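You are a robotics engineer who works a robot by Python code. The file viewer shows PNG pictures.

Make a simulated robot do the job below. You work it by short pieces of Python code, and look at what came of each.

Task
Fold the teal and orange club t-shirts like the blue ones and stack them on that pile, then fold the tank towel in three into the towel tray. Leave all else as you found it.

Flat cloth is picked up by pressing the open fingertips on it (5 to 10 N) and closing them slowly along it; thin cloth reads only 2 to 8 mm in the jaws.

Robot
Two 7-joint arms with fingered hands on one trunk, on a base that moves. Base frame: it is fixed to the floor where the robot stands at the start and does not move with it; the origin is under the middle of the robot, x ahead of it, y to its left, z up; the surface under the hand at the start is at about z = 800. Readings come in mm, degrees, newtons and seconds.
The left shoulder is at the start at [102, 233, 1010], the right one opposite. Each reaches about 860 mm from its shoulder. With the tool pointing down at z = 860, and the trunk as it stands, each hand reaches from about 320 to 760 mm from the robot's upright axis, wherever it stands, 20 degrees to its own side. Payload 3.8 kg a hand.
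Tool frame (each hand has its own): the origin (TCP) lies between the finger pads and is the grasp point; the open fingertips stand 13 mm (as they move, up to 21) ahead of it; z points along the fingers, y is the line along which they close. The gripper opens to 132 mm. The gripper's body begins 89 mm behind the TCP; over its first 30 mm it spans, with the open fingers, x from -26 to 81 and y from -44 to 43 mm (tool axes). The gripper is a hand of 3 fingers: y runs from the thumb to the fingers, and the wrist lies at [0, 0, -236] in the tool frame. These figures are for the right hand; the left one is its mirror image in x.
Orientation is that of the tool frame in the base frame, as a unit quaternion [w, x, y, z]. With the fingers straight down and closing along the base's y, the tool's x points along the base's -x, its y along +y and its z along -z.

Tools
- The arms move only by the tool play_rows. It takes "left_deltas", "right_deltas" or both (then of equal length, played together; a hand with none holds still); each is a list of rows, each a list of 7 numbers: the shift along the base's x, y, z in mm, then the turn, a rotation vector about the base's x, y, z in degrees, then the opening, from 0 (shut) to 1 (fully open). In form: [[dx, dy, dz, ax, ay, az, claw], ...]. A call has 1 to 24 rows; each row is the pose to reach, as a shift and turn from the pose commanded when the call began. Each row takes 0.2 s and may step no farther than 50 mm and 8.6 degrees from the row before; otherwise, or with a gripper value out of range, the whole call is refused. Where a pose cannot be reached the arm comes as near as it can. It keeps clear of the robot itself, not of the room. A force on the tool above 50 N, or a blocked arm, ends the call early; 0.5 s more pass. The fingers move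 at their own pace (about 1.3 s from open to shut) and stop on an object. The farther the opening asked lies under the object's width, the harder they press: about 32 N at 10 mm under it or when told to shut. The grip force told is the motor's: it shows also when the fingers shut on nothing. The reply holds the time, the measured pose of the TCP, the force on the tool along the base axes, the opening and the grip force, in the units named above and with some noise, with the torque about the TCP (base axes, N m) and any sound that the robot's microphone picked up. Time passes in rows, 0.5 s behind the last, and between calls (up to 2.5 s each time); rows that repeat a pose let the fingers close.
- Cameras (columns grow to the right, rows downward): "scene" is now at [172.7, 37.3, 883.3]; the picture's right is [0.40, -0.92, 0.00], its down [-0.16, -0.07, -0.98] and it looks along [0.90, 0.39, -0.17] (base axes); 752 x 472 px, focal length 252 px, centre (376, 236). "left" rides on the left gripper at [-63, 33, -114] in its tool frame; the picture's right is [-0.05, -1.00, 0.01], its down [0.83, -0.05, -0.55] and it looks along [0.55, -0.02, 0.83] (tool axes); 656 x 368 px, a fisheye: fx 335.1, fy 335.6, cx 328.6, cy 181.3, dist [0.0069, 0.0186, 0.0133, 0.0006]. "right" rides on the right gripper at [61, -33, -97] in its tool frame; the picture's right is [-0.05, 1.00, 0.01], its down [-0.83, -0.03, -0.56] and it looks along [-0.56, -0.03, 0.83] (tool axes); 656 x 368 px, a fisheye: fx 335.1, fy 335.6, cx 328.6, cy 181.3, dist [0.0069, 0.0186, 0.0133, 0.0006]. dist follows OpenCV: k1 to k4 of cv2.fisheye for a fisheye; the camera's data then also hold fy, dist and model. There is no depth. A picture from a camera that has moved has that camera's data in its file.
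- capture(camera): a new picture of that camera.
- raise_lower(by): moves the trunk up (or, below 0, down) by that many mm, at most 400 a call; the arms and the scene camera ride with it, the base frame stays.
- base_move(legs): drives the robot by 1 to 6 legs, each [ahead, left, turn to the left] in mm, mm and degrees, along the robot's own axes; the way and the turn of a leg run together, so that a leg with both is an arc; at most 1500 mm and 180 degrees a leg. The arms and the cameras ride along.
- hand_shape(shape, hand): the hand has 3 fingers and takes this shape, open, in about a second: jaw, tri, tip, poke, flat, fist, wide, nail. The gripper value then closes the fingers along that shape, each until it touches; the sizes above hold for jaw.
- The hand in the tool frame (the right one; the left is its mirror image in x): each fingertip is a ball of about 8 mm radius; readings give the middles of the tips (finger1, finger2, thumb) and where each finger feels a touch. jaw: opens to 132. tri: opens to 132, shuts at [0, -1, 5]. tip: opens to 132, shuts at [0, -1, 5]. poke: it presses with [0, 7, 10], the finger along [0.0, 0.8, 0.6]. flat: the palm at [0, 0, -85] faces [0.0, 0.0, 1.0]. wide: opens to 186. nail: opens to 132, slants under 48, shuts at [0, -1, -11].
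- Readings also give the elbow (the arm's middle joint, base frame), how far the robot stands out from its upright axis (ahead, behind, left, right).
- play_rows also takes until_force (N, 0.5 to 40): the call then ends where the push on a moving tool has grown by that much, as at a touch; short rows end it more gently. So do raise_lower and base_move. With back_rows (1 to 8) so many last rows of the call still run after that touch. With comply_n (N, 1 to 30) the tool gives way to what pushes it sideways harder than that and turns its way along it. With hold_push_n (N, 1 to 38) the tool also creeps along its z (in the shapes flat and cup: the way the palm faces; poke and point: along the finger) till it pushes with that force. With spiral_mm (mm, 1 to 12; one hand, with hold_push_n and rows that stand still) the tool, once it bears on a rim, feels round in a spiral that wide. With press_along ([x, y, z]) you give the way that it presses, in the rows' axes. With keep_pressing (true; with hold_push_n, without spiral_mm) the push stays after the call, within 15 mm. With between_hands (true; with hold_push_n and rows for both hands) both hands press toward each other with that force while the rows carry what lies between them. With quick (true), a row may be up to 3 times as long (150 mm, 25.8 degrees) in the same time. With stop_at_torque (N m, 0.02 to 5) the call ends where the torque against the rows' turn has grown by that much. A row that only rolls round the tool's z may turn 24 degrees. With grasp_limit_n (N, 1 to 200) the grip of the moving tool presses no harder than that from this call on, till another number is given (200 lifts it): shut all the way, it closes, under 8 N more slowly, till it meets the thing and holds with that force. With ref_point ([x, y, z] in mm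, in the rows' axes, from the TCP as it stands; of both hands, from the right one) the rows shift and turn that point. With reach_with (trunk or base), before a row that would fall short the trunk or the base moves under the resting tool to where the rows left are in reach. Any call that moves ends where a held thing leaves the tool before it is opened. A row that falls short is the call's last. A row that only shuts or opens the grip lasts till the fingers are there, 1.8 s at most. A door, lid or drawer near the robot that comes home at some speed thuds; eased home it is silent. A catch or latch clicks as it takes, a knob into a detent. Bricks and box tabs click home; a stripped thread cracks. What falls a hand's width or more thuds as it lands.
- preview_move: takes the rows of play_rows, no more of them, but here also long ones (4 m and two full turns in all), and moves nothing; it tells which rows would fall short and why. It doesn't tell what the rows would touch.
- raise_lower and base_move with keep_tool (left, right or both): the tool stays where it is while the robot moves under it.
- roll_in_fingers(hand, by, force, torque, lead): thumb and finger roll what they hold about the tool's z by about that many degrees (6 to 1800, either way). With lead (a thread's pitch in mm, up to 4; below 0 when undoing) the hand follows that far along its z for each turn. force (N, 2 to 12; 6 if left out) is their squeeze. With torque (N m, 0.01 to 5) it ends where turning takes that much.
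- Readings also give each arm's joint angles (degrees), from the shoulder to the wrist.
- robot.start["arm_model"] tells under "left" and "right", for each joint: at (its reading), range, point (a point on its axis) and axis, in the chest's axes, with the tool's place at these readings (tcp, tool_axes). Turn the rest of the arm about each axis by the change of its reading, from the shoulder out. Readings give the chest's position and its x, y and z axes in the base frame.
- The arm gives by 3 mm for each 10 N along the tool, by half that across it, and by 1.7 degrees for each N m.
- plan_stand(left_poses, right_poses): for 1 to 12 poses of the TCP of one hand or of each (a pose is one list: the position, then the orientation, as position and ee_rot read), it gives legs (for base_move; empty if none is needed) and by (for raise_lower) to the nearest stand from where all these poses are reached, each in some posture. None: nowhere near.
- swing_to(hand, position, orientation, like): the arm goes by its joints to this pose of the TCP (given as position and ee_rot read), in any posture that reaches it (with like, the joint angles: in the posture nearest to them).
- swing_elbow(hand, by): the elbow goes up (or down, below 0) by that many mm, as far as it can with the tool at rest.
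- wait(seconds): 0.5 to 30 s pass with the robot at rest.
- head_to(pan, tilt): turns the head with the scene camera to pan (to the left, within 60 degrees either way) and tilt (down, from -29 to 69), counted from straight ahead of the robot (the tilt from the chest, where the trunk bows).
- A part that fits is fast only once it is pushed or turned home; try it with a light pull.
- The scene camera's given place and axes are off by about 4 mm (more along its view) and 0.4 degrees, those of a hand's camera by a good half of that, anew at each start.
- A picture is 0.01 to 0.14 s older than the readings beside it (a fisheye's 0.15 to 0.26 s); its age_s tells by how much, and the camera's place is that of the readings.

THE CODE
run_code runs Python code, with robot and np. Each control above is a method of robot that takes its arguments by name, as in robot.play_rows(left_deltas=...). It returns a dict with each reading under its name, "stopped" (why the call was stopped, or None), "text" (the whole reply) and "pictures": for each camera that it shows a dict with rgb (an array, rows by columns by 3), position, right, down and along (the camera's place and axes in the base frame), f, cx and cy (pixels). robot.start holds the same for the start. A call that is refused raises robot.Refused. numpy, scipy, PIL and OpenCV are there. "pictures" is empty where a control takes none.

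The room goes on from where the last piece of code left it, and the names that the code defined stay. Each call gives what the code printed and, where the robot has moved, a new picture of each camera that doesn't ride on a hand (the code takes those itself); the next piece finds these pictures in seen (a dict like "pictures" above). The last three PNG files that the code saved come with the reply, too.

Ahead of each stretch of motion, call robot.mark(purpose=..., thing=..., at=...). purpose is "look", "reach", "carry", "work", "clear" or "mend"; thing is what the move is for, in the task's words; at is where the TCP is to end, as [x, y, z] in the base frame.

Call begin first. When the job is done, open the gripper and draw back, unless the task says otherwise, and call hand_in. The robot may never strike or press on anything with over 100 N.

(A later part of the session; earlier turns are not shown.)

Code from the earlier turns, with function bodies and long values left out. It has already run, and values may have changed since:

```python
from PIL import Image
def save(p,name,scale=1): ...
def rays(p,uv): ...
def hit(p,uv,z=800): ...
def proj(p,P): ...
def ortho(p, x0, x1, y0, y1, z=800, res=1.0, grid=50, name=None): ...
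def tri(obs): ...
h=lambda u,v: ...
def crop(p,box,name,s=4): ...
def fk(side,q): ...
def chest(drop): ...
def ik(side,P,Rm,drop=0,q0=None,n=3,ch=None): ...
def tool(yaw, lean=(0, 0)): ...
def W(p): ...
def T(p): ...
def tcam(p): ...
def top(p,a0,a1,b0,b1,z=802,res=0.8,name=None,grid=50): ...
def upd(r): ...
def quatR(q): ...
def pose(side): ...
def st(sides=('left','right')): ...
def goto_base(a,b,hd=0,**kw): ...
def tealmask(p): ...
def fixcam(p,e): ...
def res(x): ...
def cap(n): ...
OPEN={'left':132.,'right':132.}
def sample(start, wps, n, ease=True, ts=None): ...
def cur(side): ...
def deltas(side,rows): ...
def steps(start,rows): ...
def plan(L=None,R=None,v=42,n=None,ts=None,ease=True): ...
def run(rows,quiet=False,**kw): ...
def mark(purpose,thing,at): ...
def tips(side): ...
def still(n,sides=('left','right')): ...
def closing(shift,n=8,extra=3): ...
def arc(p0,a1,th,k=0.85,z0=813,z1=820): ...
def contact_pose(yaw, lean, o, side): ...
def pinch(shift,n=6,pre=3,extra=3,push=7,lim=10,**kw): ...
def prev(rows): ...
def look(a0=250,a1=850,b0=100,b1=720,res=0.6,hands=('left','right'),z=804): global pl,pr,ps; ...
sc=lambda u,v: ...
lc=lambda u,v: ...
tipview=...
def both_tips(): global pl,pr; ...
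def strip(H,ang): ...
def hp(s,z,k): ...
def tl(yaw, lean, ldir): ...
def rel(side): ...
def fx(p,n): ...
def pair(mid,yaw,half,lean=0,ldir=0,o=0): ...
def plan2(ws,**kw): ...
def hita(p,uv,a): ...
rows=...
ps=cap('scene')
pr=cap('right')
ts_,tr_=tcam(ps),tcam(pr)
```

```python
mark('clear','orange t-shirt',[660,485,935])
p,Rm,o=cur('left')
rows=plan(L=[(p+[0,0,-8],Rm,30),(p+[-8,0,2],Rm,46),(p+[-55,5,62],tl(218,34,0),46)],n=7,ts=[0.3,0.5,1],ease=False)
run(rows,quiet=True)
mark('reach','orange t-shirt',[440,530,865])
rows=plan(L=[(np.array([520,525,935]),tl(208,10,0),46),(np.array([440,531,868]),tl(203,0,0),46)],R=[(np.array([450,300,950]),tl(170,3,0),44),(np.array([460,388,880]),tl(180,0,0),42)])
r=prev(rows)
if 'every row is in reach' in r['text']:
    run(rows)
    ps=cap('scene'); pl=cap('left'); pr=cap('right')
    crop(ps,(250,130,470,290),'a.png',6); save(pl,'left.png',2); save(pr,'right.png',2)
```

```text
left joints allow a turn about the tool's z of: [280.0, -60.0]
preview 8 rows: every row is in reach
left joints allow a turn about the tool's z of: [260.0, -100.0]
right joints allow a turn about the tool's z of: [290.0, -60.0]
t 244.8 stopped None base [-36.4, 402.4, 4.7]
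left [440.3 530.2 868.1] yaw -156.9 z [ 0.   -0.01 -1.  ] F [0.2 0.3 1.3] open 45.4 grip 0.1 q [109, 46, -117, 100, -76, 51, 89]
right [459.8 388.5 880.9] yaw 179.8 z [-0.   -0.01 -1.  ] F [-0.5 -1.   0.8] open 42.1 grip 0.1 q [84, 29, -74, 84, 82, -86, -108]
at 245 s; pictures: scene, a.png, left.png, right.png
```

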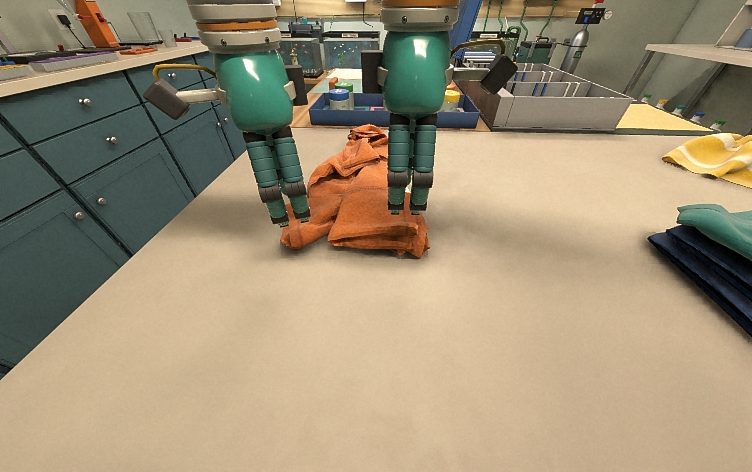

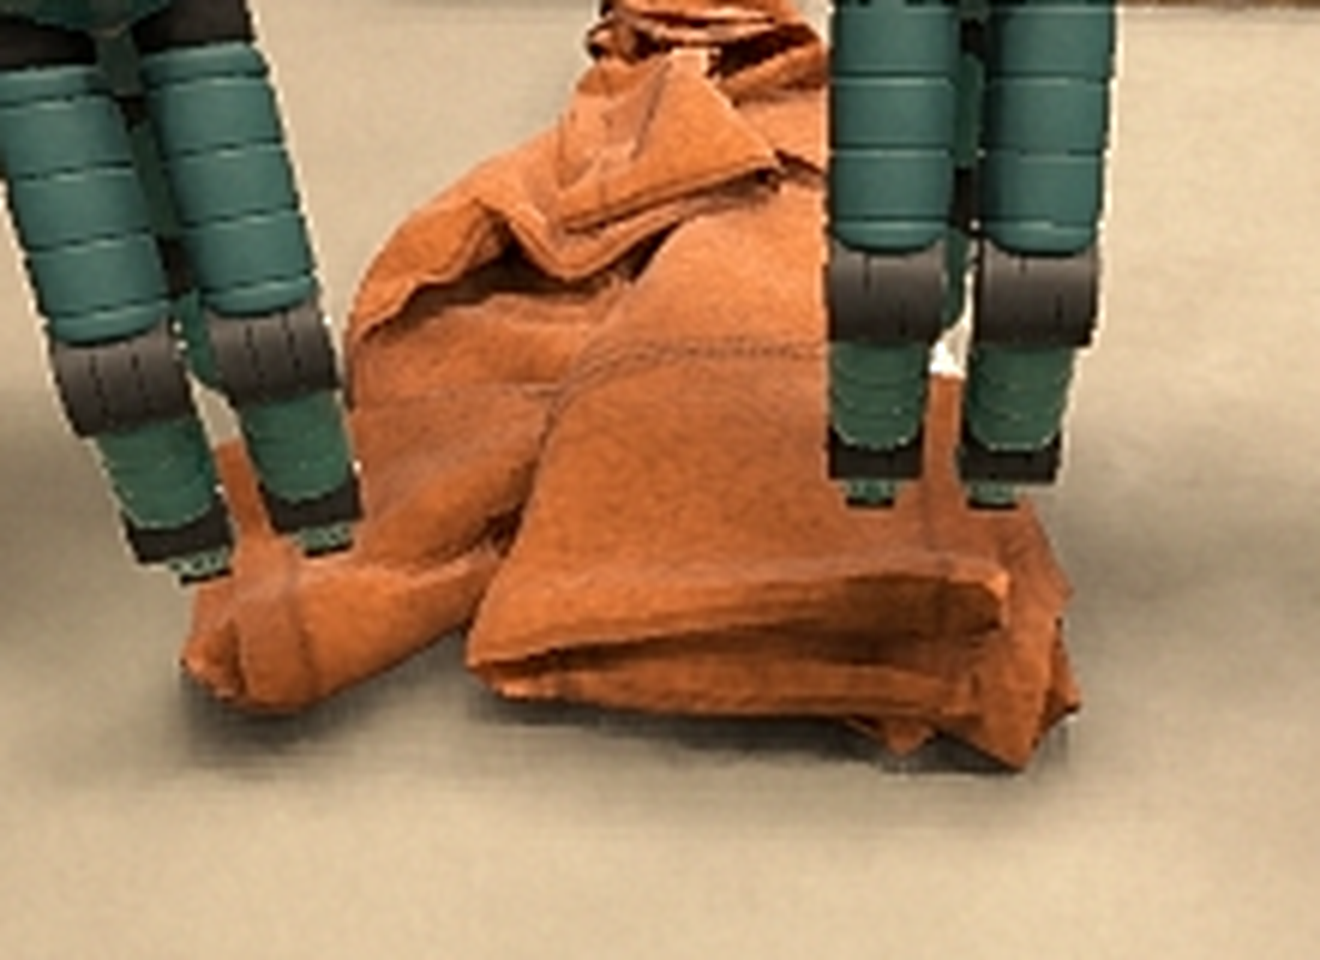

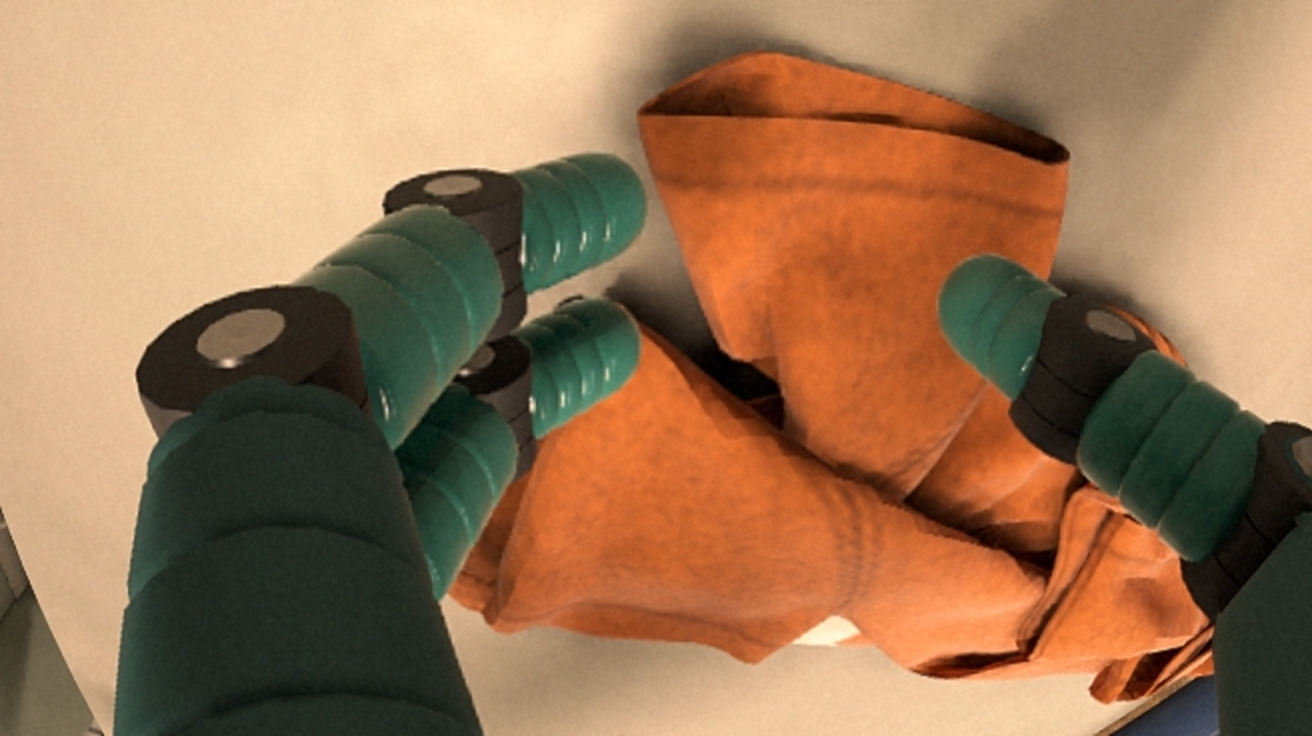

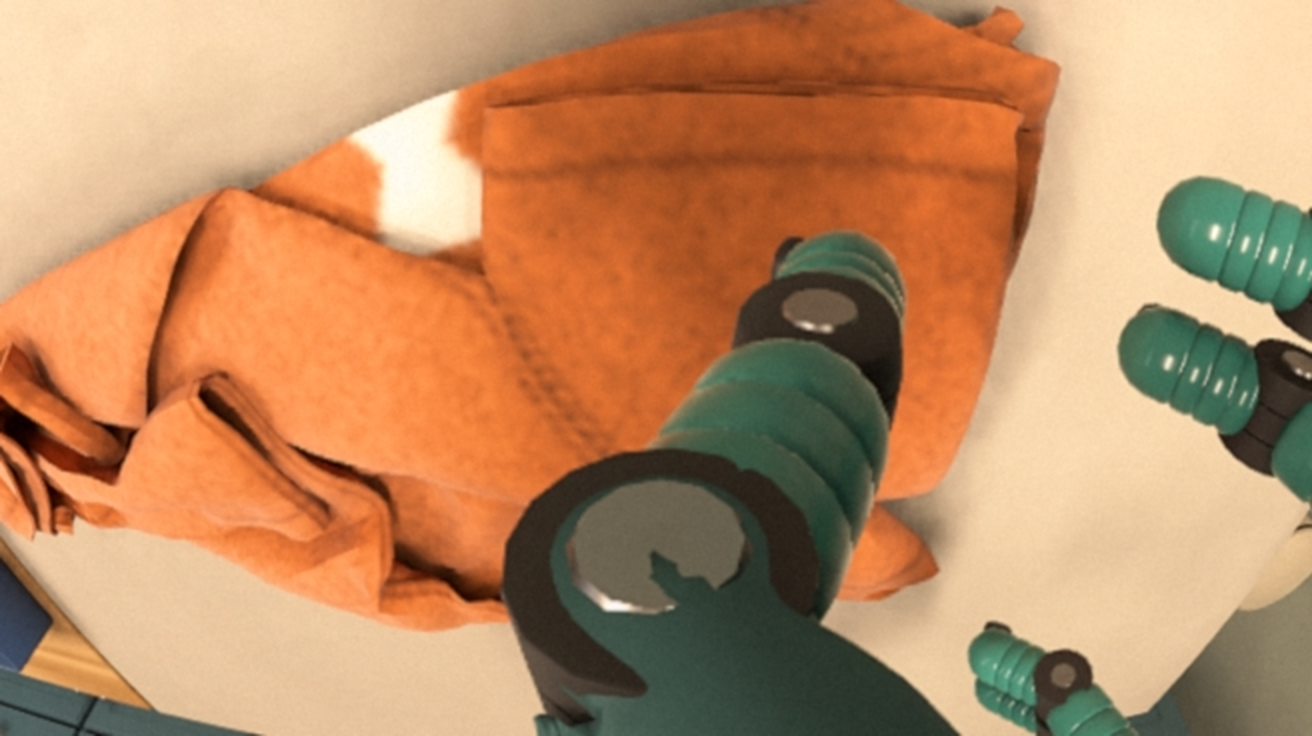

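```python
ts_,tl_,tr2=tcam(ps),tcam(pl),tcam(pr)
cs=lambda u,v:(250+u/6,130+v/6)
print('R tip',tri([(ts_,cs(1003,572)),(tr2,h(1018,110))]),tri([(tr_,h(958,438)),(tr2,h(1018,110))]), tri([(tl_,h(497,630)),(tr2,h(1018,110))]))
print('R under',tri([(tl_,h(755,662)),(tr2,h(486,108))]))
print('neck',tri([(ts_,cs(1020,768)),(tr2,h(1060,66))]))
print('L tip',tri([(tl_,h(640,110)),(tr2,h(937,570))]),'L lower',tri([(tl_,h(760,53)),(ts_,cs(185,660))]))
Image.fromarray(np.hstack([tipview('left',pl,None,z=818)[:700,:700],tipview('right',pr,None,z=834)[:700,:700]])).save('a.png')
```

```text
R tip (array([444.1, 369.4, 838.6]), [1.7, 1.7]) (array([440. , 369.2, 831.8]), [0.0, 0.0]) (array([438.4, 369.7, 829.1]), [0.1, 0.1])
R under (array([544.9, 370.3, 814.6]), [3.2, 3.2])
neck (array([417. , 364. , 807.8]), [1.6, 1.6])
L tip (array([413.8, 535.6, 810.7]), [2.2, 2.2]) L lower (array([430.7, 553.8, 811.7]), [4.2, 4.2])
at 245 s; pictures: a.png
```

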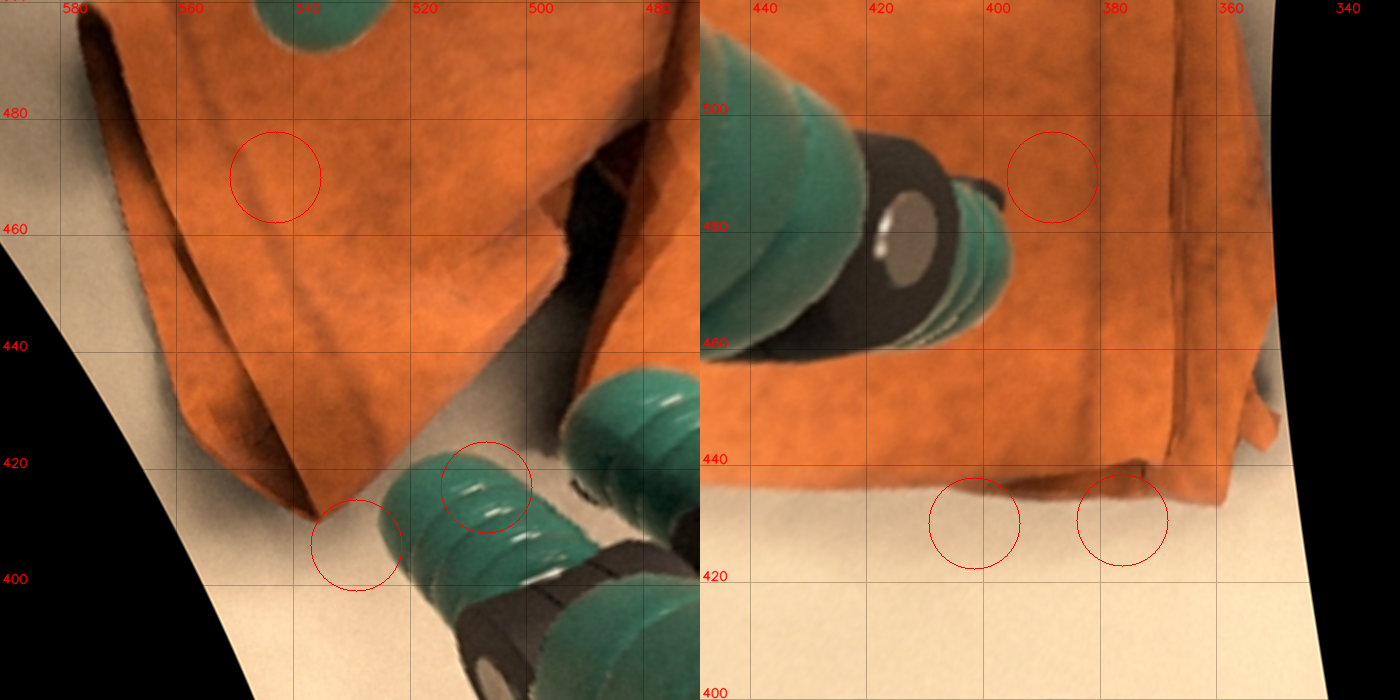

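```python
mark('reach','orange t-shirt',[440,532,818])
rows=plan(L=[(np.array([441,532,817.5]),tl(208,0,0),46)],R=[(np.array([459,389,833]),tl(180,-4,0),44)],v=14)
run(rows)
run(closing({'left':[-5,-2.5,0],'right':[-13,0,1]},n=7,extra=2),grasp_limit_n=16)
ps=cap('scene'); pl=cap('left'); pr=cap('right')
crop(ps,(250,130,470,290),'a.png',6); save(pl,'left.png',2); save(pr,'right.png',2)
```

```text
left joints allow a turn about the tool's z of: [260.0, -90.0]
right joints allow a turn about the tool's z of: [290.0, -50.0]
t 246.2 stopped None base [-36.4, 402.3, 4.7]
left [440.8 531.9 817.4] yaw -152.1 z [-0.  0. -1.] F [0.3 0.4 0.9] open 45.4 grip 0.0 q [104, 42, -119, 96, -79, 47, 95]
right [459.7 388.5 832.1] yaw -179.8 z [-0.07  0.01 -1.  ] F [-0.5 -0.8  0.7] open 42.9 grip 0.0 q [80, 26, -75, 77, 82, -83, -114]
left joints allow a turn about the tool's z of: [270.0, -90.0]
right joints allow a turn about the tool's z of: [290.0, -60.0]
t 248.4 stopped None base [-36.4, 402.4, 4.7]
left [436.3 529.8 817.9] yaw -152.1 z [-0.  0. -1.] F [0.4 0.6 0.9] open 7.4 grip 16.0 q [104, 42, -120, 97, -79, 46, 96]
right [446.4 389.  833.3] yaw -179.8 z [-0.07  0.01 -1.  ] F [ 0.  -0.9  0.8] open 6.6 grip 16.0 q [80, 27, -75, 81, 81, -83, -111]
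at 248 s; pictures: scene, a.png, left.png, right.png
```

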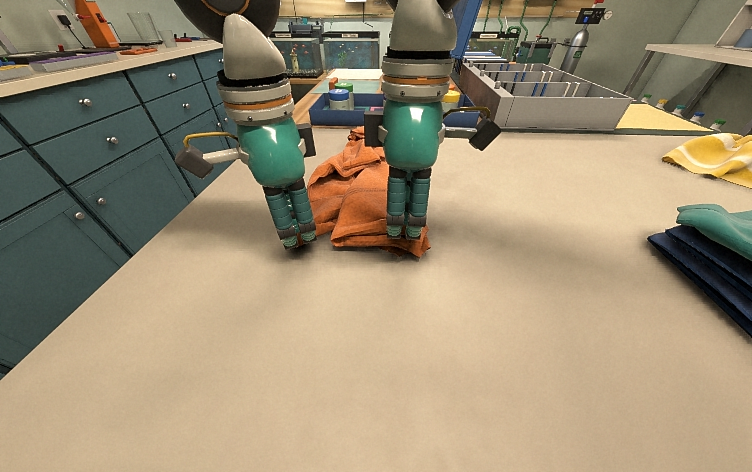

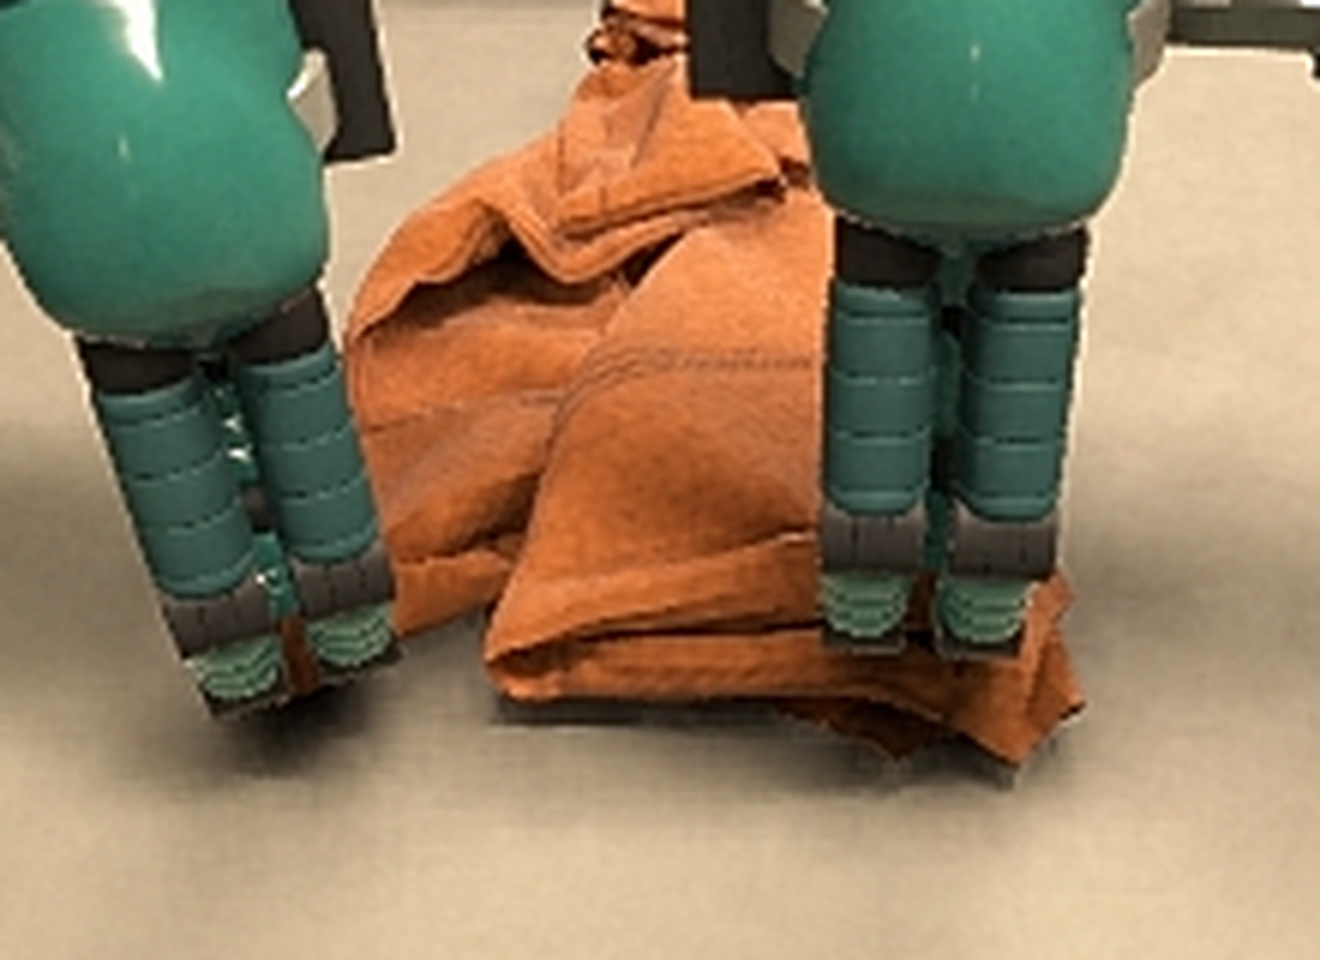

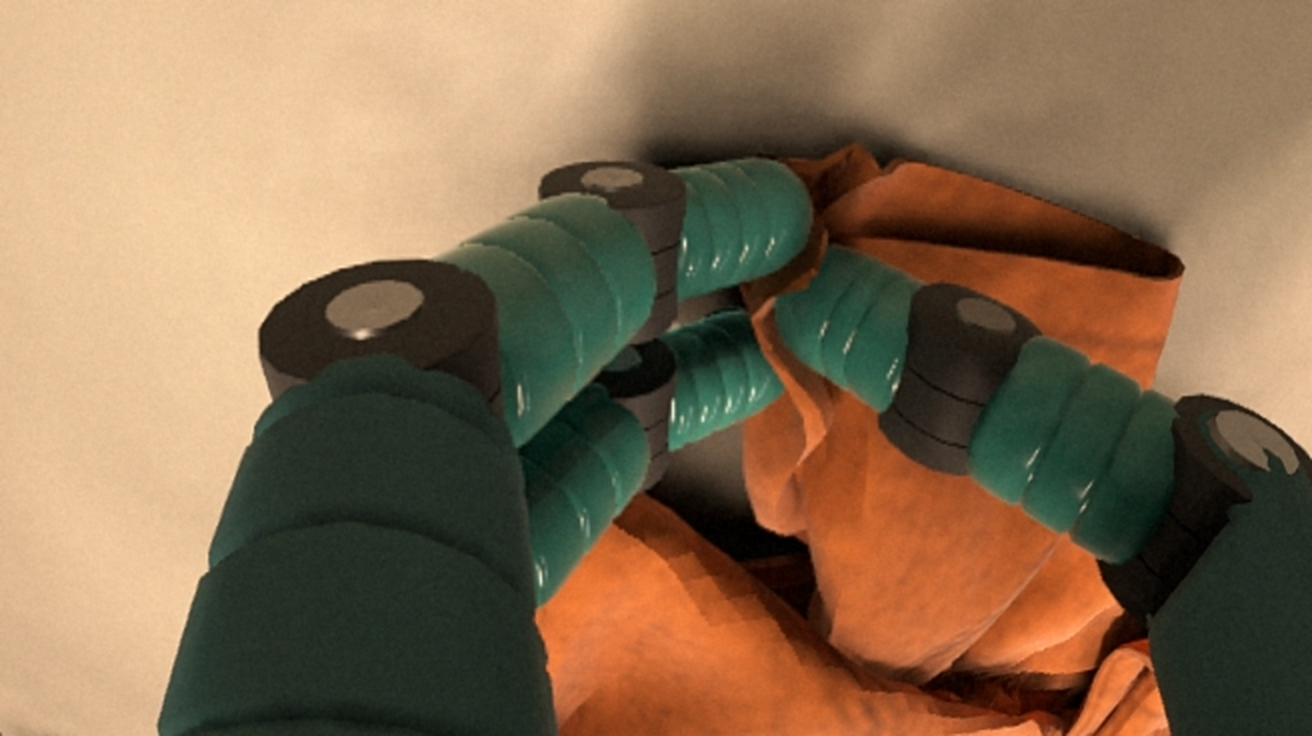

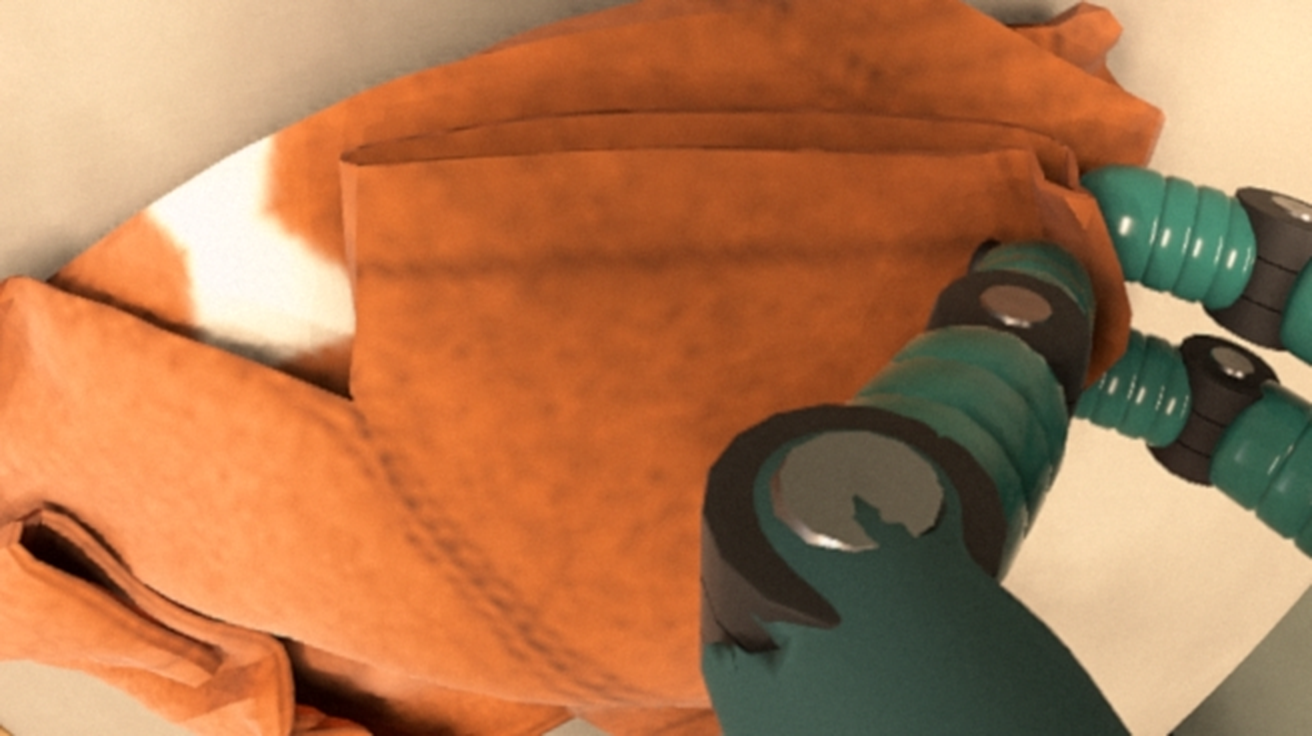

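```python
mark('work','orange t-shirt',[700,625,1300])
rows=plan2([pair([465,450,900],186,95,5,0),pair([540,435,1060],180,160,22,0),pair([700,420,1300],180,205,50,0)],v=34)
r=prev(rows)
if 'every row is in reach' in r['text']:
    run(rows)
    upd(robot.head_to(pan=2,tilt=10))
    ps=cap('scene'); save(ps,'scene.png',2)
```

```text
preview 23 rows: every row is in reach
left joints allow a turn about the tool's z of: [210.0, -140.0]
right joints allow a turn about the tool's z of: [360.0, -30.0]
t 253.5 stopped None base [-36.4, 402.4, 4.7]
left [ 699.9  625.1 1299.7] yaw 179.9 z [ 0.77  0.   -0.64] F [-0.2  0.4 -0.2] open 2.7 grip 15.7 q [130, 55, -106, 64, -82, 55, 38]
right [ 699.8  215.1 1300.3] yaw -179.3 z [ 0.76 -0.   -0.65] F [-2.7 -0.8  0.4] open 6.6 grip 16.3 q [111, 49, -64, 63, 69, -76, -141]
at 255 s; pictures: scene, scene.png
```

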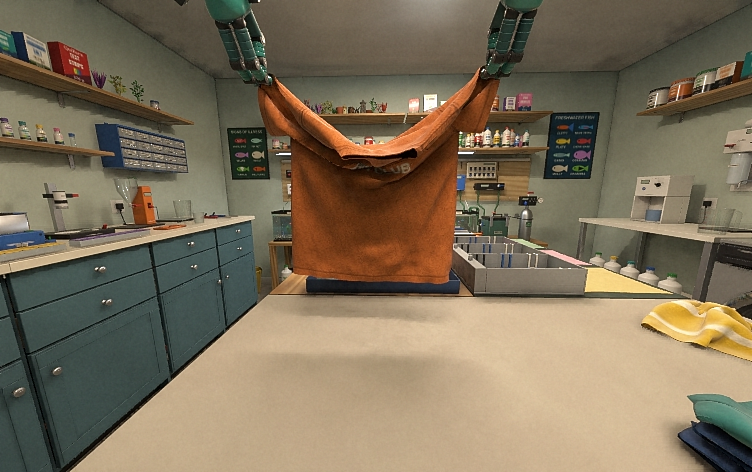

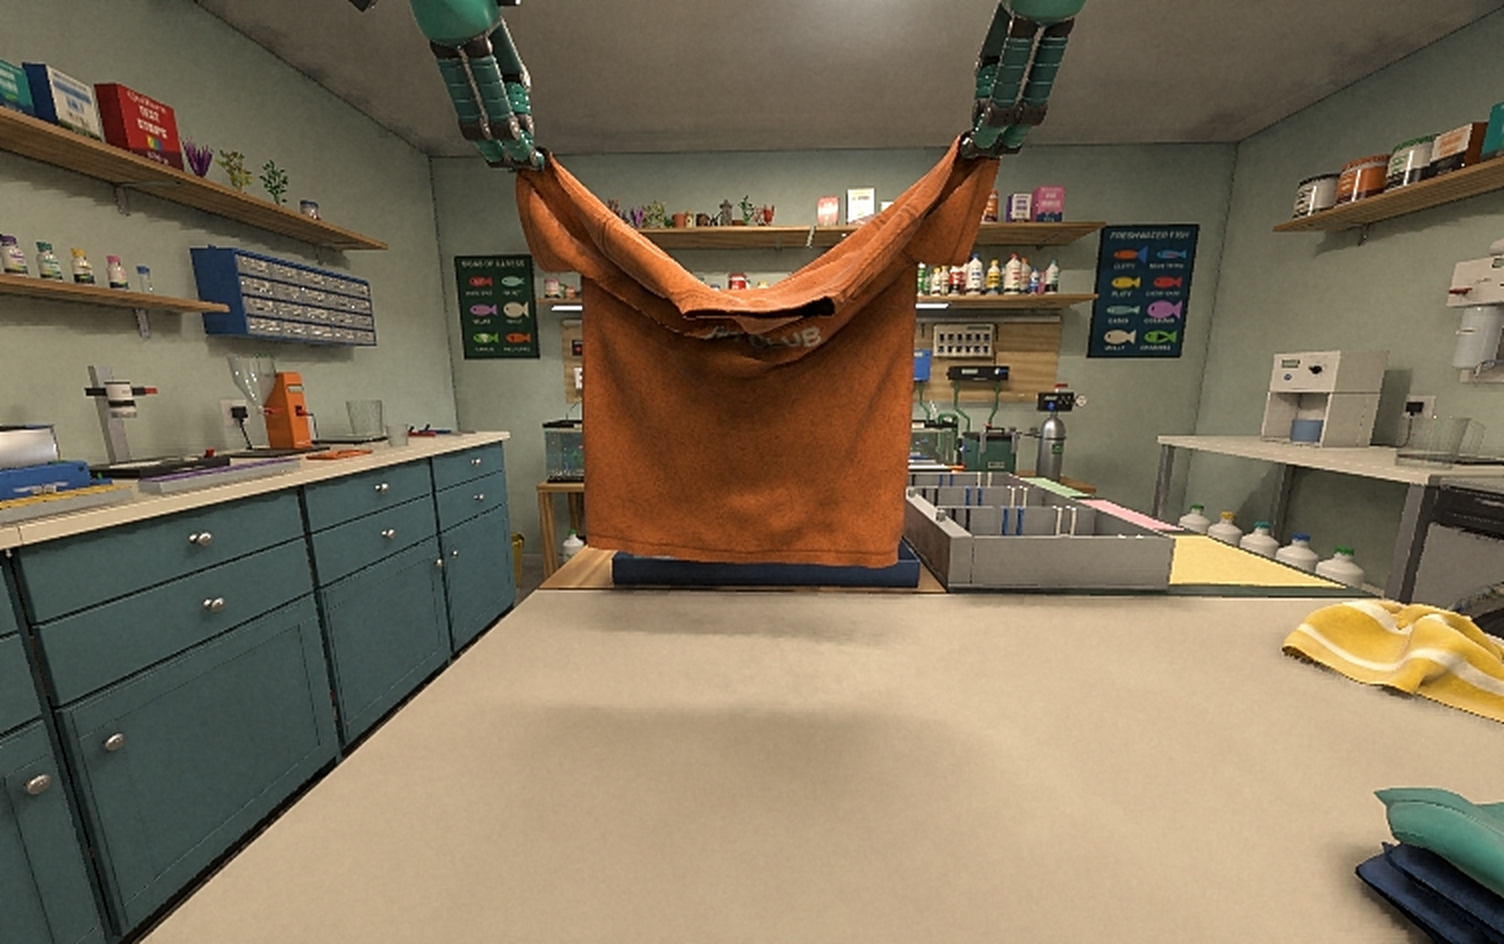

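```python
ts_=tcam(ps)
for n_,uv in dict(hemL=(587,546),hemR=(897,565),pitL=(583,272),pitR=(917,264),slL=(540,268),slR=(965,265),gL=(548,152),gR=(962,135),nL=(683,315),nR=(833,308)).items():
    print(n_,[np.round(np.ravel(hita(ts_,h(*uv),a_))) for a_ in (660,715)])
pl=cap('left'); pr=cap('right'); save(pl,'left.png',2); save(pr,'right.png',2)
```

```text
hemL [array([660., 577., 945.]), array([715., 598., 927.])]
hemR [array([660., 285., 929.]), array([715., 270., 909.])]
pitL [array([ 660.,  565., 1192.]), array([ 715.,  585., 1203.])]
pitR [array([ 660.,  280., 1195.]), array([ 715.,  266., 1207.])]
slL [array([ 660.,  602., 1196.]), array([ 715.,  627., 1207.])]
slR [array([ 660.,  241., 1194.]), array([ 715.,  221., 1206.])]
gL [array([ 660.,  588., 1287.]), array([ 715.,  611., 1309.])]
gR [array([ 660.,  250., 1293.]), array([ 715.,  231., 1317.])]
nL [array([ 660.,  479., 1156.]), array([ 715.,  489., 1163.])]
nR [array([ 660.,  350., 1160.]), array([ 715.,  343., 1168.])]
at 255 s; pictures: left.png, right.png
```

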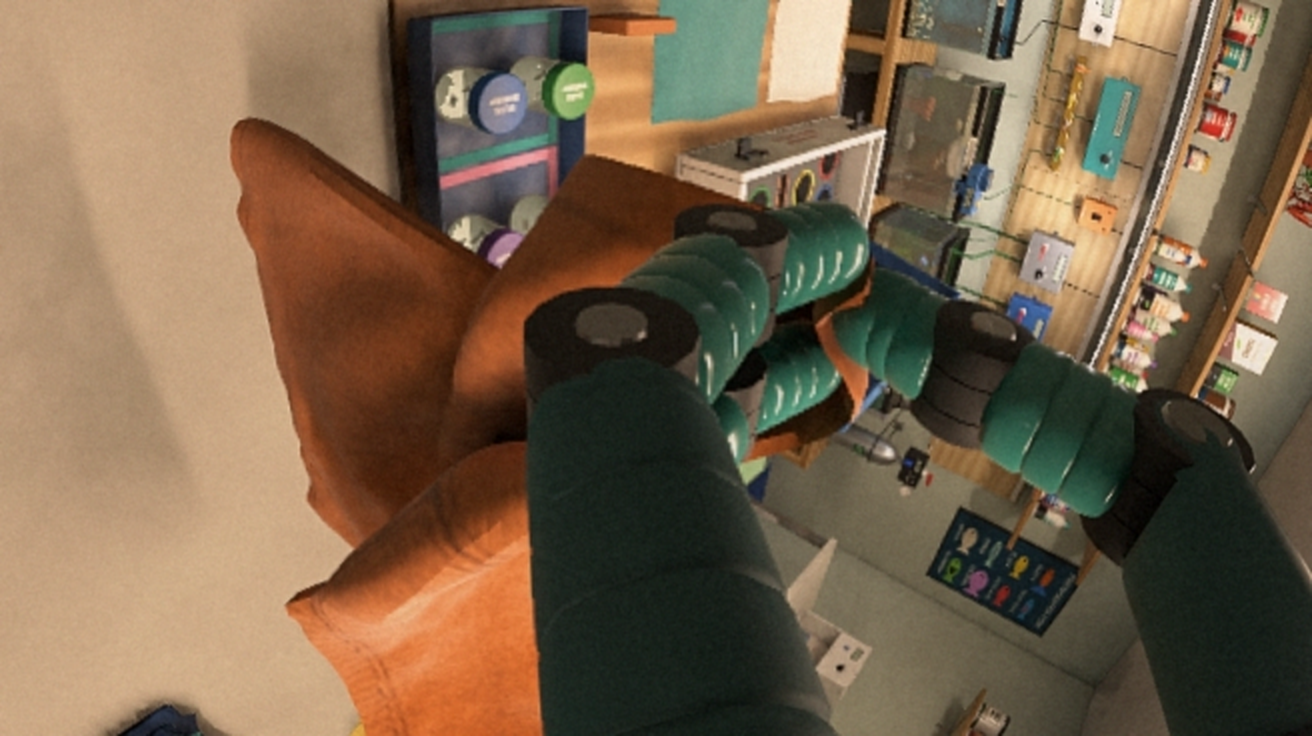

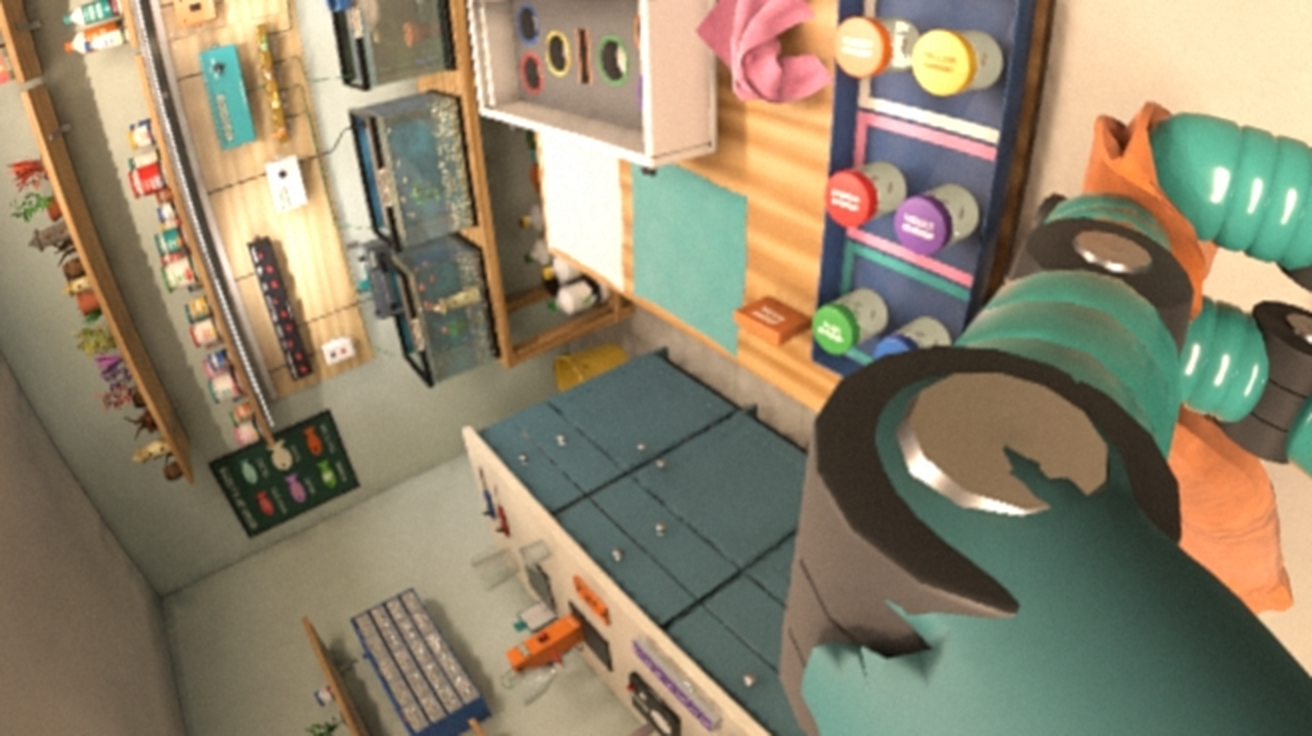

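```python
mark('work','orange t-shirt',[410,655,935])
rows=plan2([pair([752,420,1235],180,215,55,0),pair([660,420,1135],180,226,45,0),pair([530,420,1035],180,233,32,0),pair([410,420,935],180,236,22,0)],v=30)
r=prev(rows)
if 'every row is in reach' in r['text']:
    run(rows)
    upd(robot.head_to(pan=2,tilt=42))
    ps=cap('scene'); save(ps,'scene.png',2); pl=cap('left'); pr=cap('right'); save(pl,'left.png',2); save(pr,'right.png',2)
```

```text
preview 25 rows: every row is in reach
left joints allow a turn about the tool's z of: [260.0, -90.0]
right joints allow a turn about the tool's z of: [300.0, -80.0]
t 261.6 stopped None base [-36.4, 402.4, 4.7]
left [409.9 655.9 935.2] yaw 179.9 z [ 0.37 -0.   -0.93] F [ 0.1 -0.   0.9] open 2.7 grip 16.3 q [115, 78, -122, 132, -115, 50, 84]
right [409.6 184.2 935.2] yaw 179.8 z [ 0.38 -0.   -0.93] F [-1.3 -0.8  0.6] open 6.6 grip 16.1 q [74, 74, -71, 133, 63, -77, -100]
at 263 s; pictures: scene, scene.png, left.png, right.png
```

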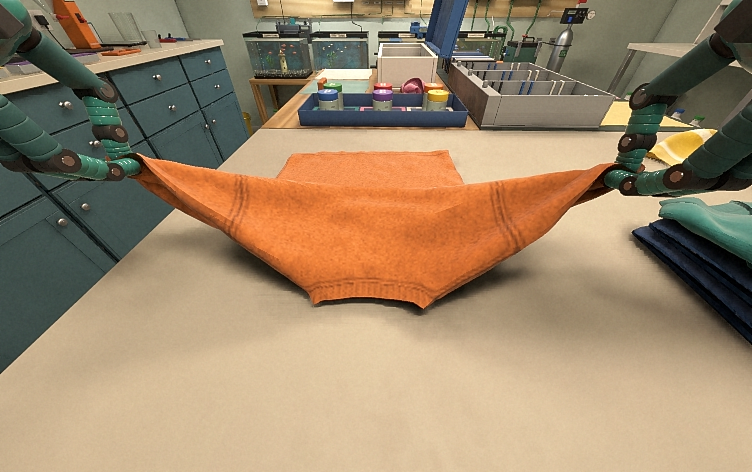

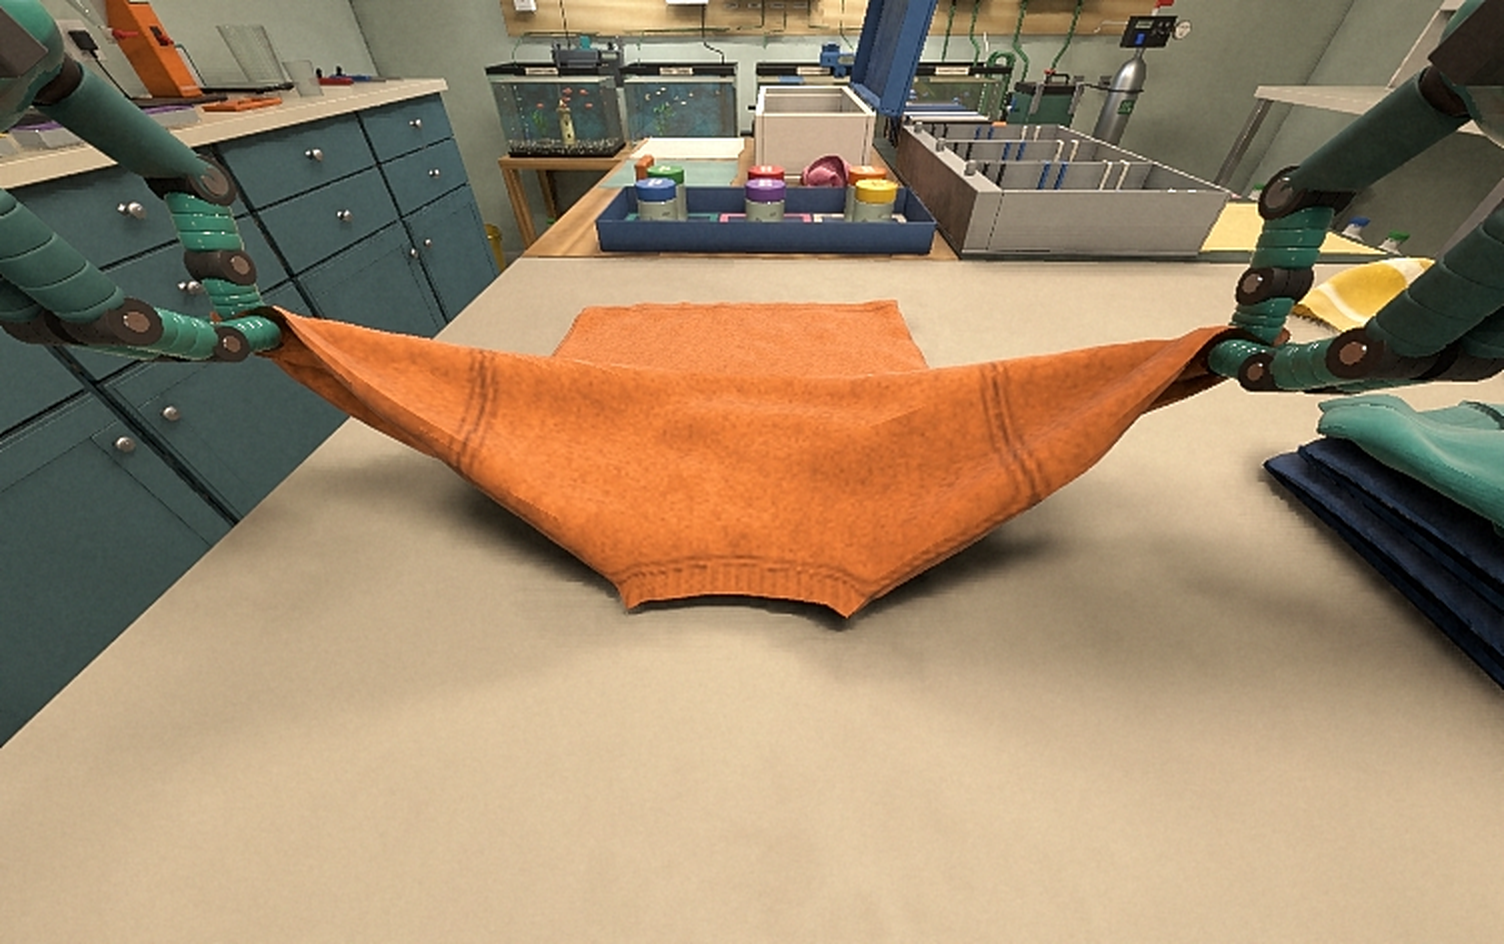

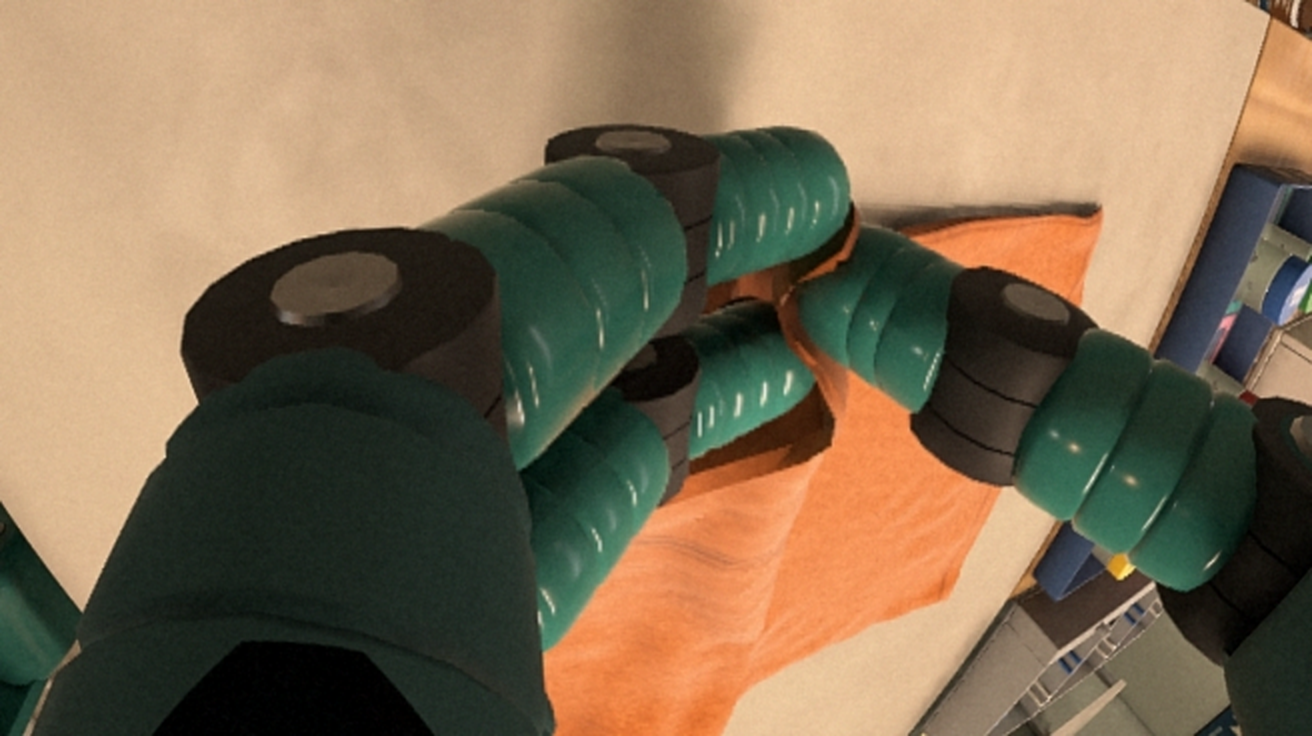

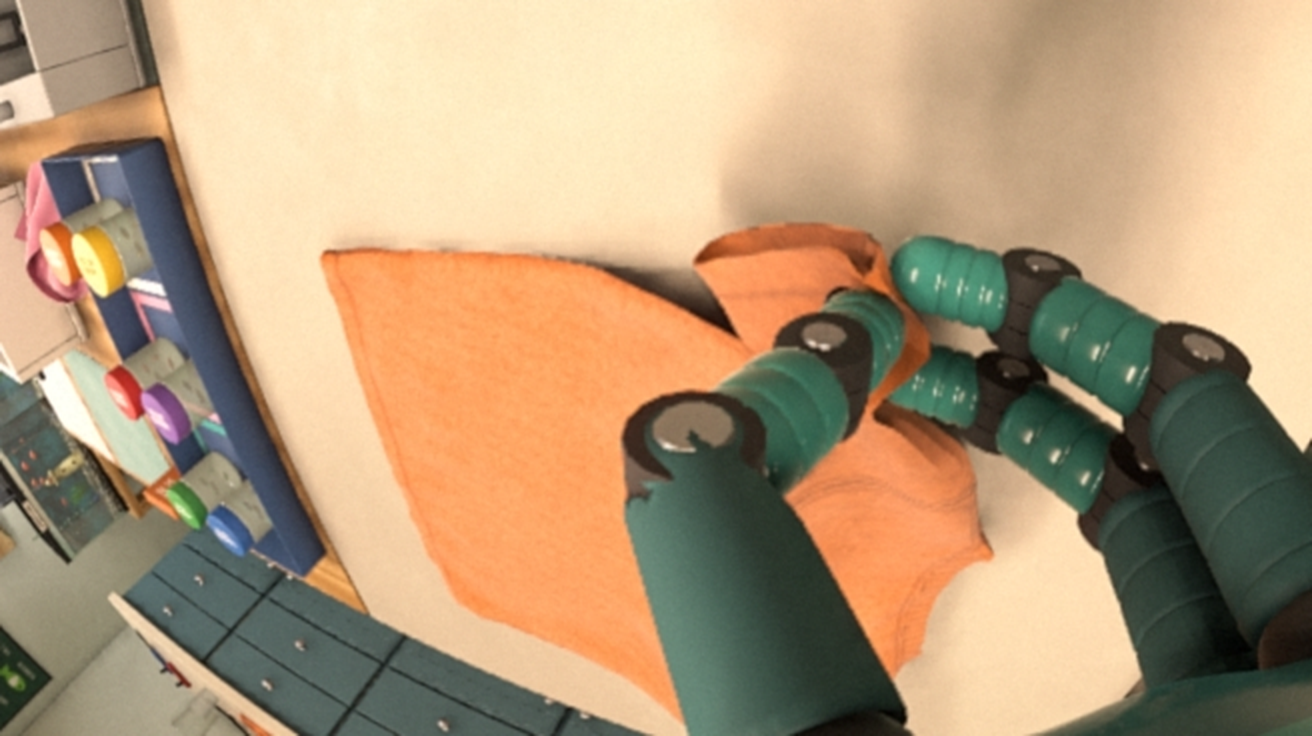

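```python
ts_,tl_,tr_=tcam(ps),tcam(pl),tcam(pr)
print('neckR',tri([(ts_,h(848,617)),(tr_,h(992,556))]))
print('hemR',tri([(ts_,h(896,301)),(tr_,h(323,255))]),'hemL',tri([(ts_,h(583,309)),(tl_,h(1102,208))]))
print('shoulderR',tri([(ts_,h(1032,505)),(tr_,h(975,505))]), 'seam top',tri([(ts_,h(992,366)),(tr_,h(795,508))]))
print('neckL',[np.round(hit(ts_,h(630,610),z)[0]) for z in (805,820)])
print('ridge',[np.round(np.ravel(hita(ts_,h(740,375),a_))) for a_ in (400,420,440)])
```

```text
neckR (array([335.1, 360.1, 820.6]), [0.2, 0.2])
hemR (array([740.7, 262.6, 808.4]), [0.9, 0.9]) hemL (array([711.1, 604.4, 806.5]), [1.9, 1.9])
shoulderR (array([364.4, 278.9, 874.3]), [0.7, 0.7]) seam top (array([431.4, 280.7, 901.1]), [7.0, 7.0])
neckL [array([345., 474., 805.]), array([336., 470., 820.])]
ridge [array([400., 416., 919.]), array([420., 417., 907.]), array([440., 418., 895.])]
at 263 s; pictures: none, as the robot has not moved
```

```python
mark('work','orange t-shirt',[348,660,822])
rows=plan2([pair([372,420,934],180,238,18,0),pair([350,420,905],180,240,14,0),pair([347,420,860],180,241,10,0),pair([347,420,823],180,241,8,0)],v=18)
r=prev(rows)
if 'every row is in reach' in r['text']:
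    run(rows)
    ps=cap('scene'); save(ps,'scene.png',2); top(ps,180,800,120,720,z=806,res=0.7,name='a.png')
```

```text
preview 12 rows: every row is in reach
left joints allow a turn about the tool's z of: [270.0, -90.0]
right joints allow a turn about the tool's z of: [300.0, -80.0]
t 265.8 stopped None base [-36.4, 402.4, 4.7]
left [347.  661.1 822.5] yaw -179.9 z [ 0.14  0.   -0.99] F [0.  0.3 1. ] open 2.7 grip 16.1 q [98, 71, -122, 128, -116, 47, 85]
right [346.9 178.4 822.8] yaw 179.9 z [ 0.14 -0.   -0.99] F [-0.8 -0.8  0.8] open 6.4 grip 15.4 q [65, 69, -79, 128, 62, -72, -101]
at 266 s; pictures: scene, scene.png, a.png
```

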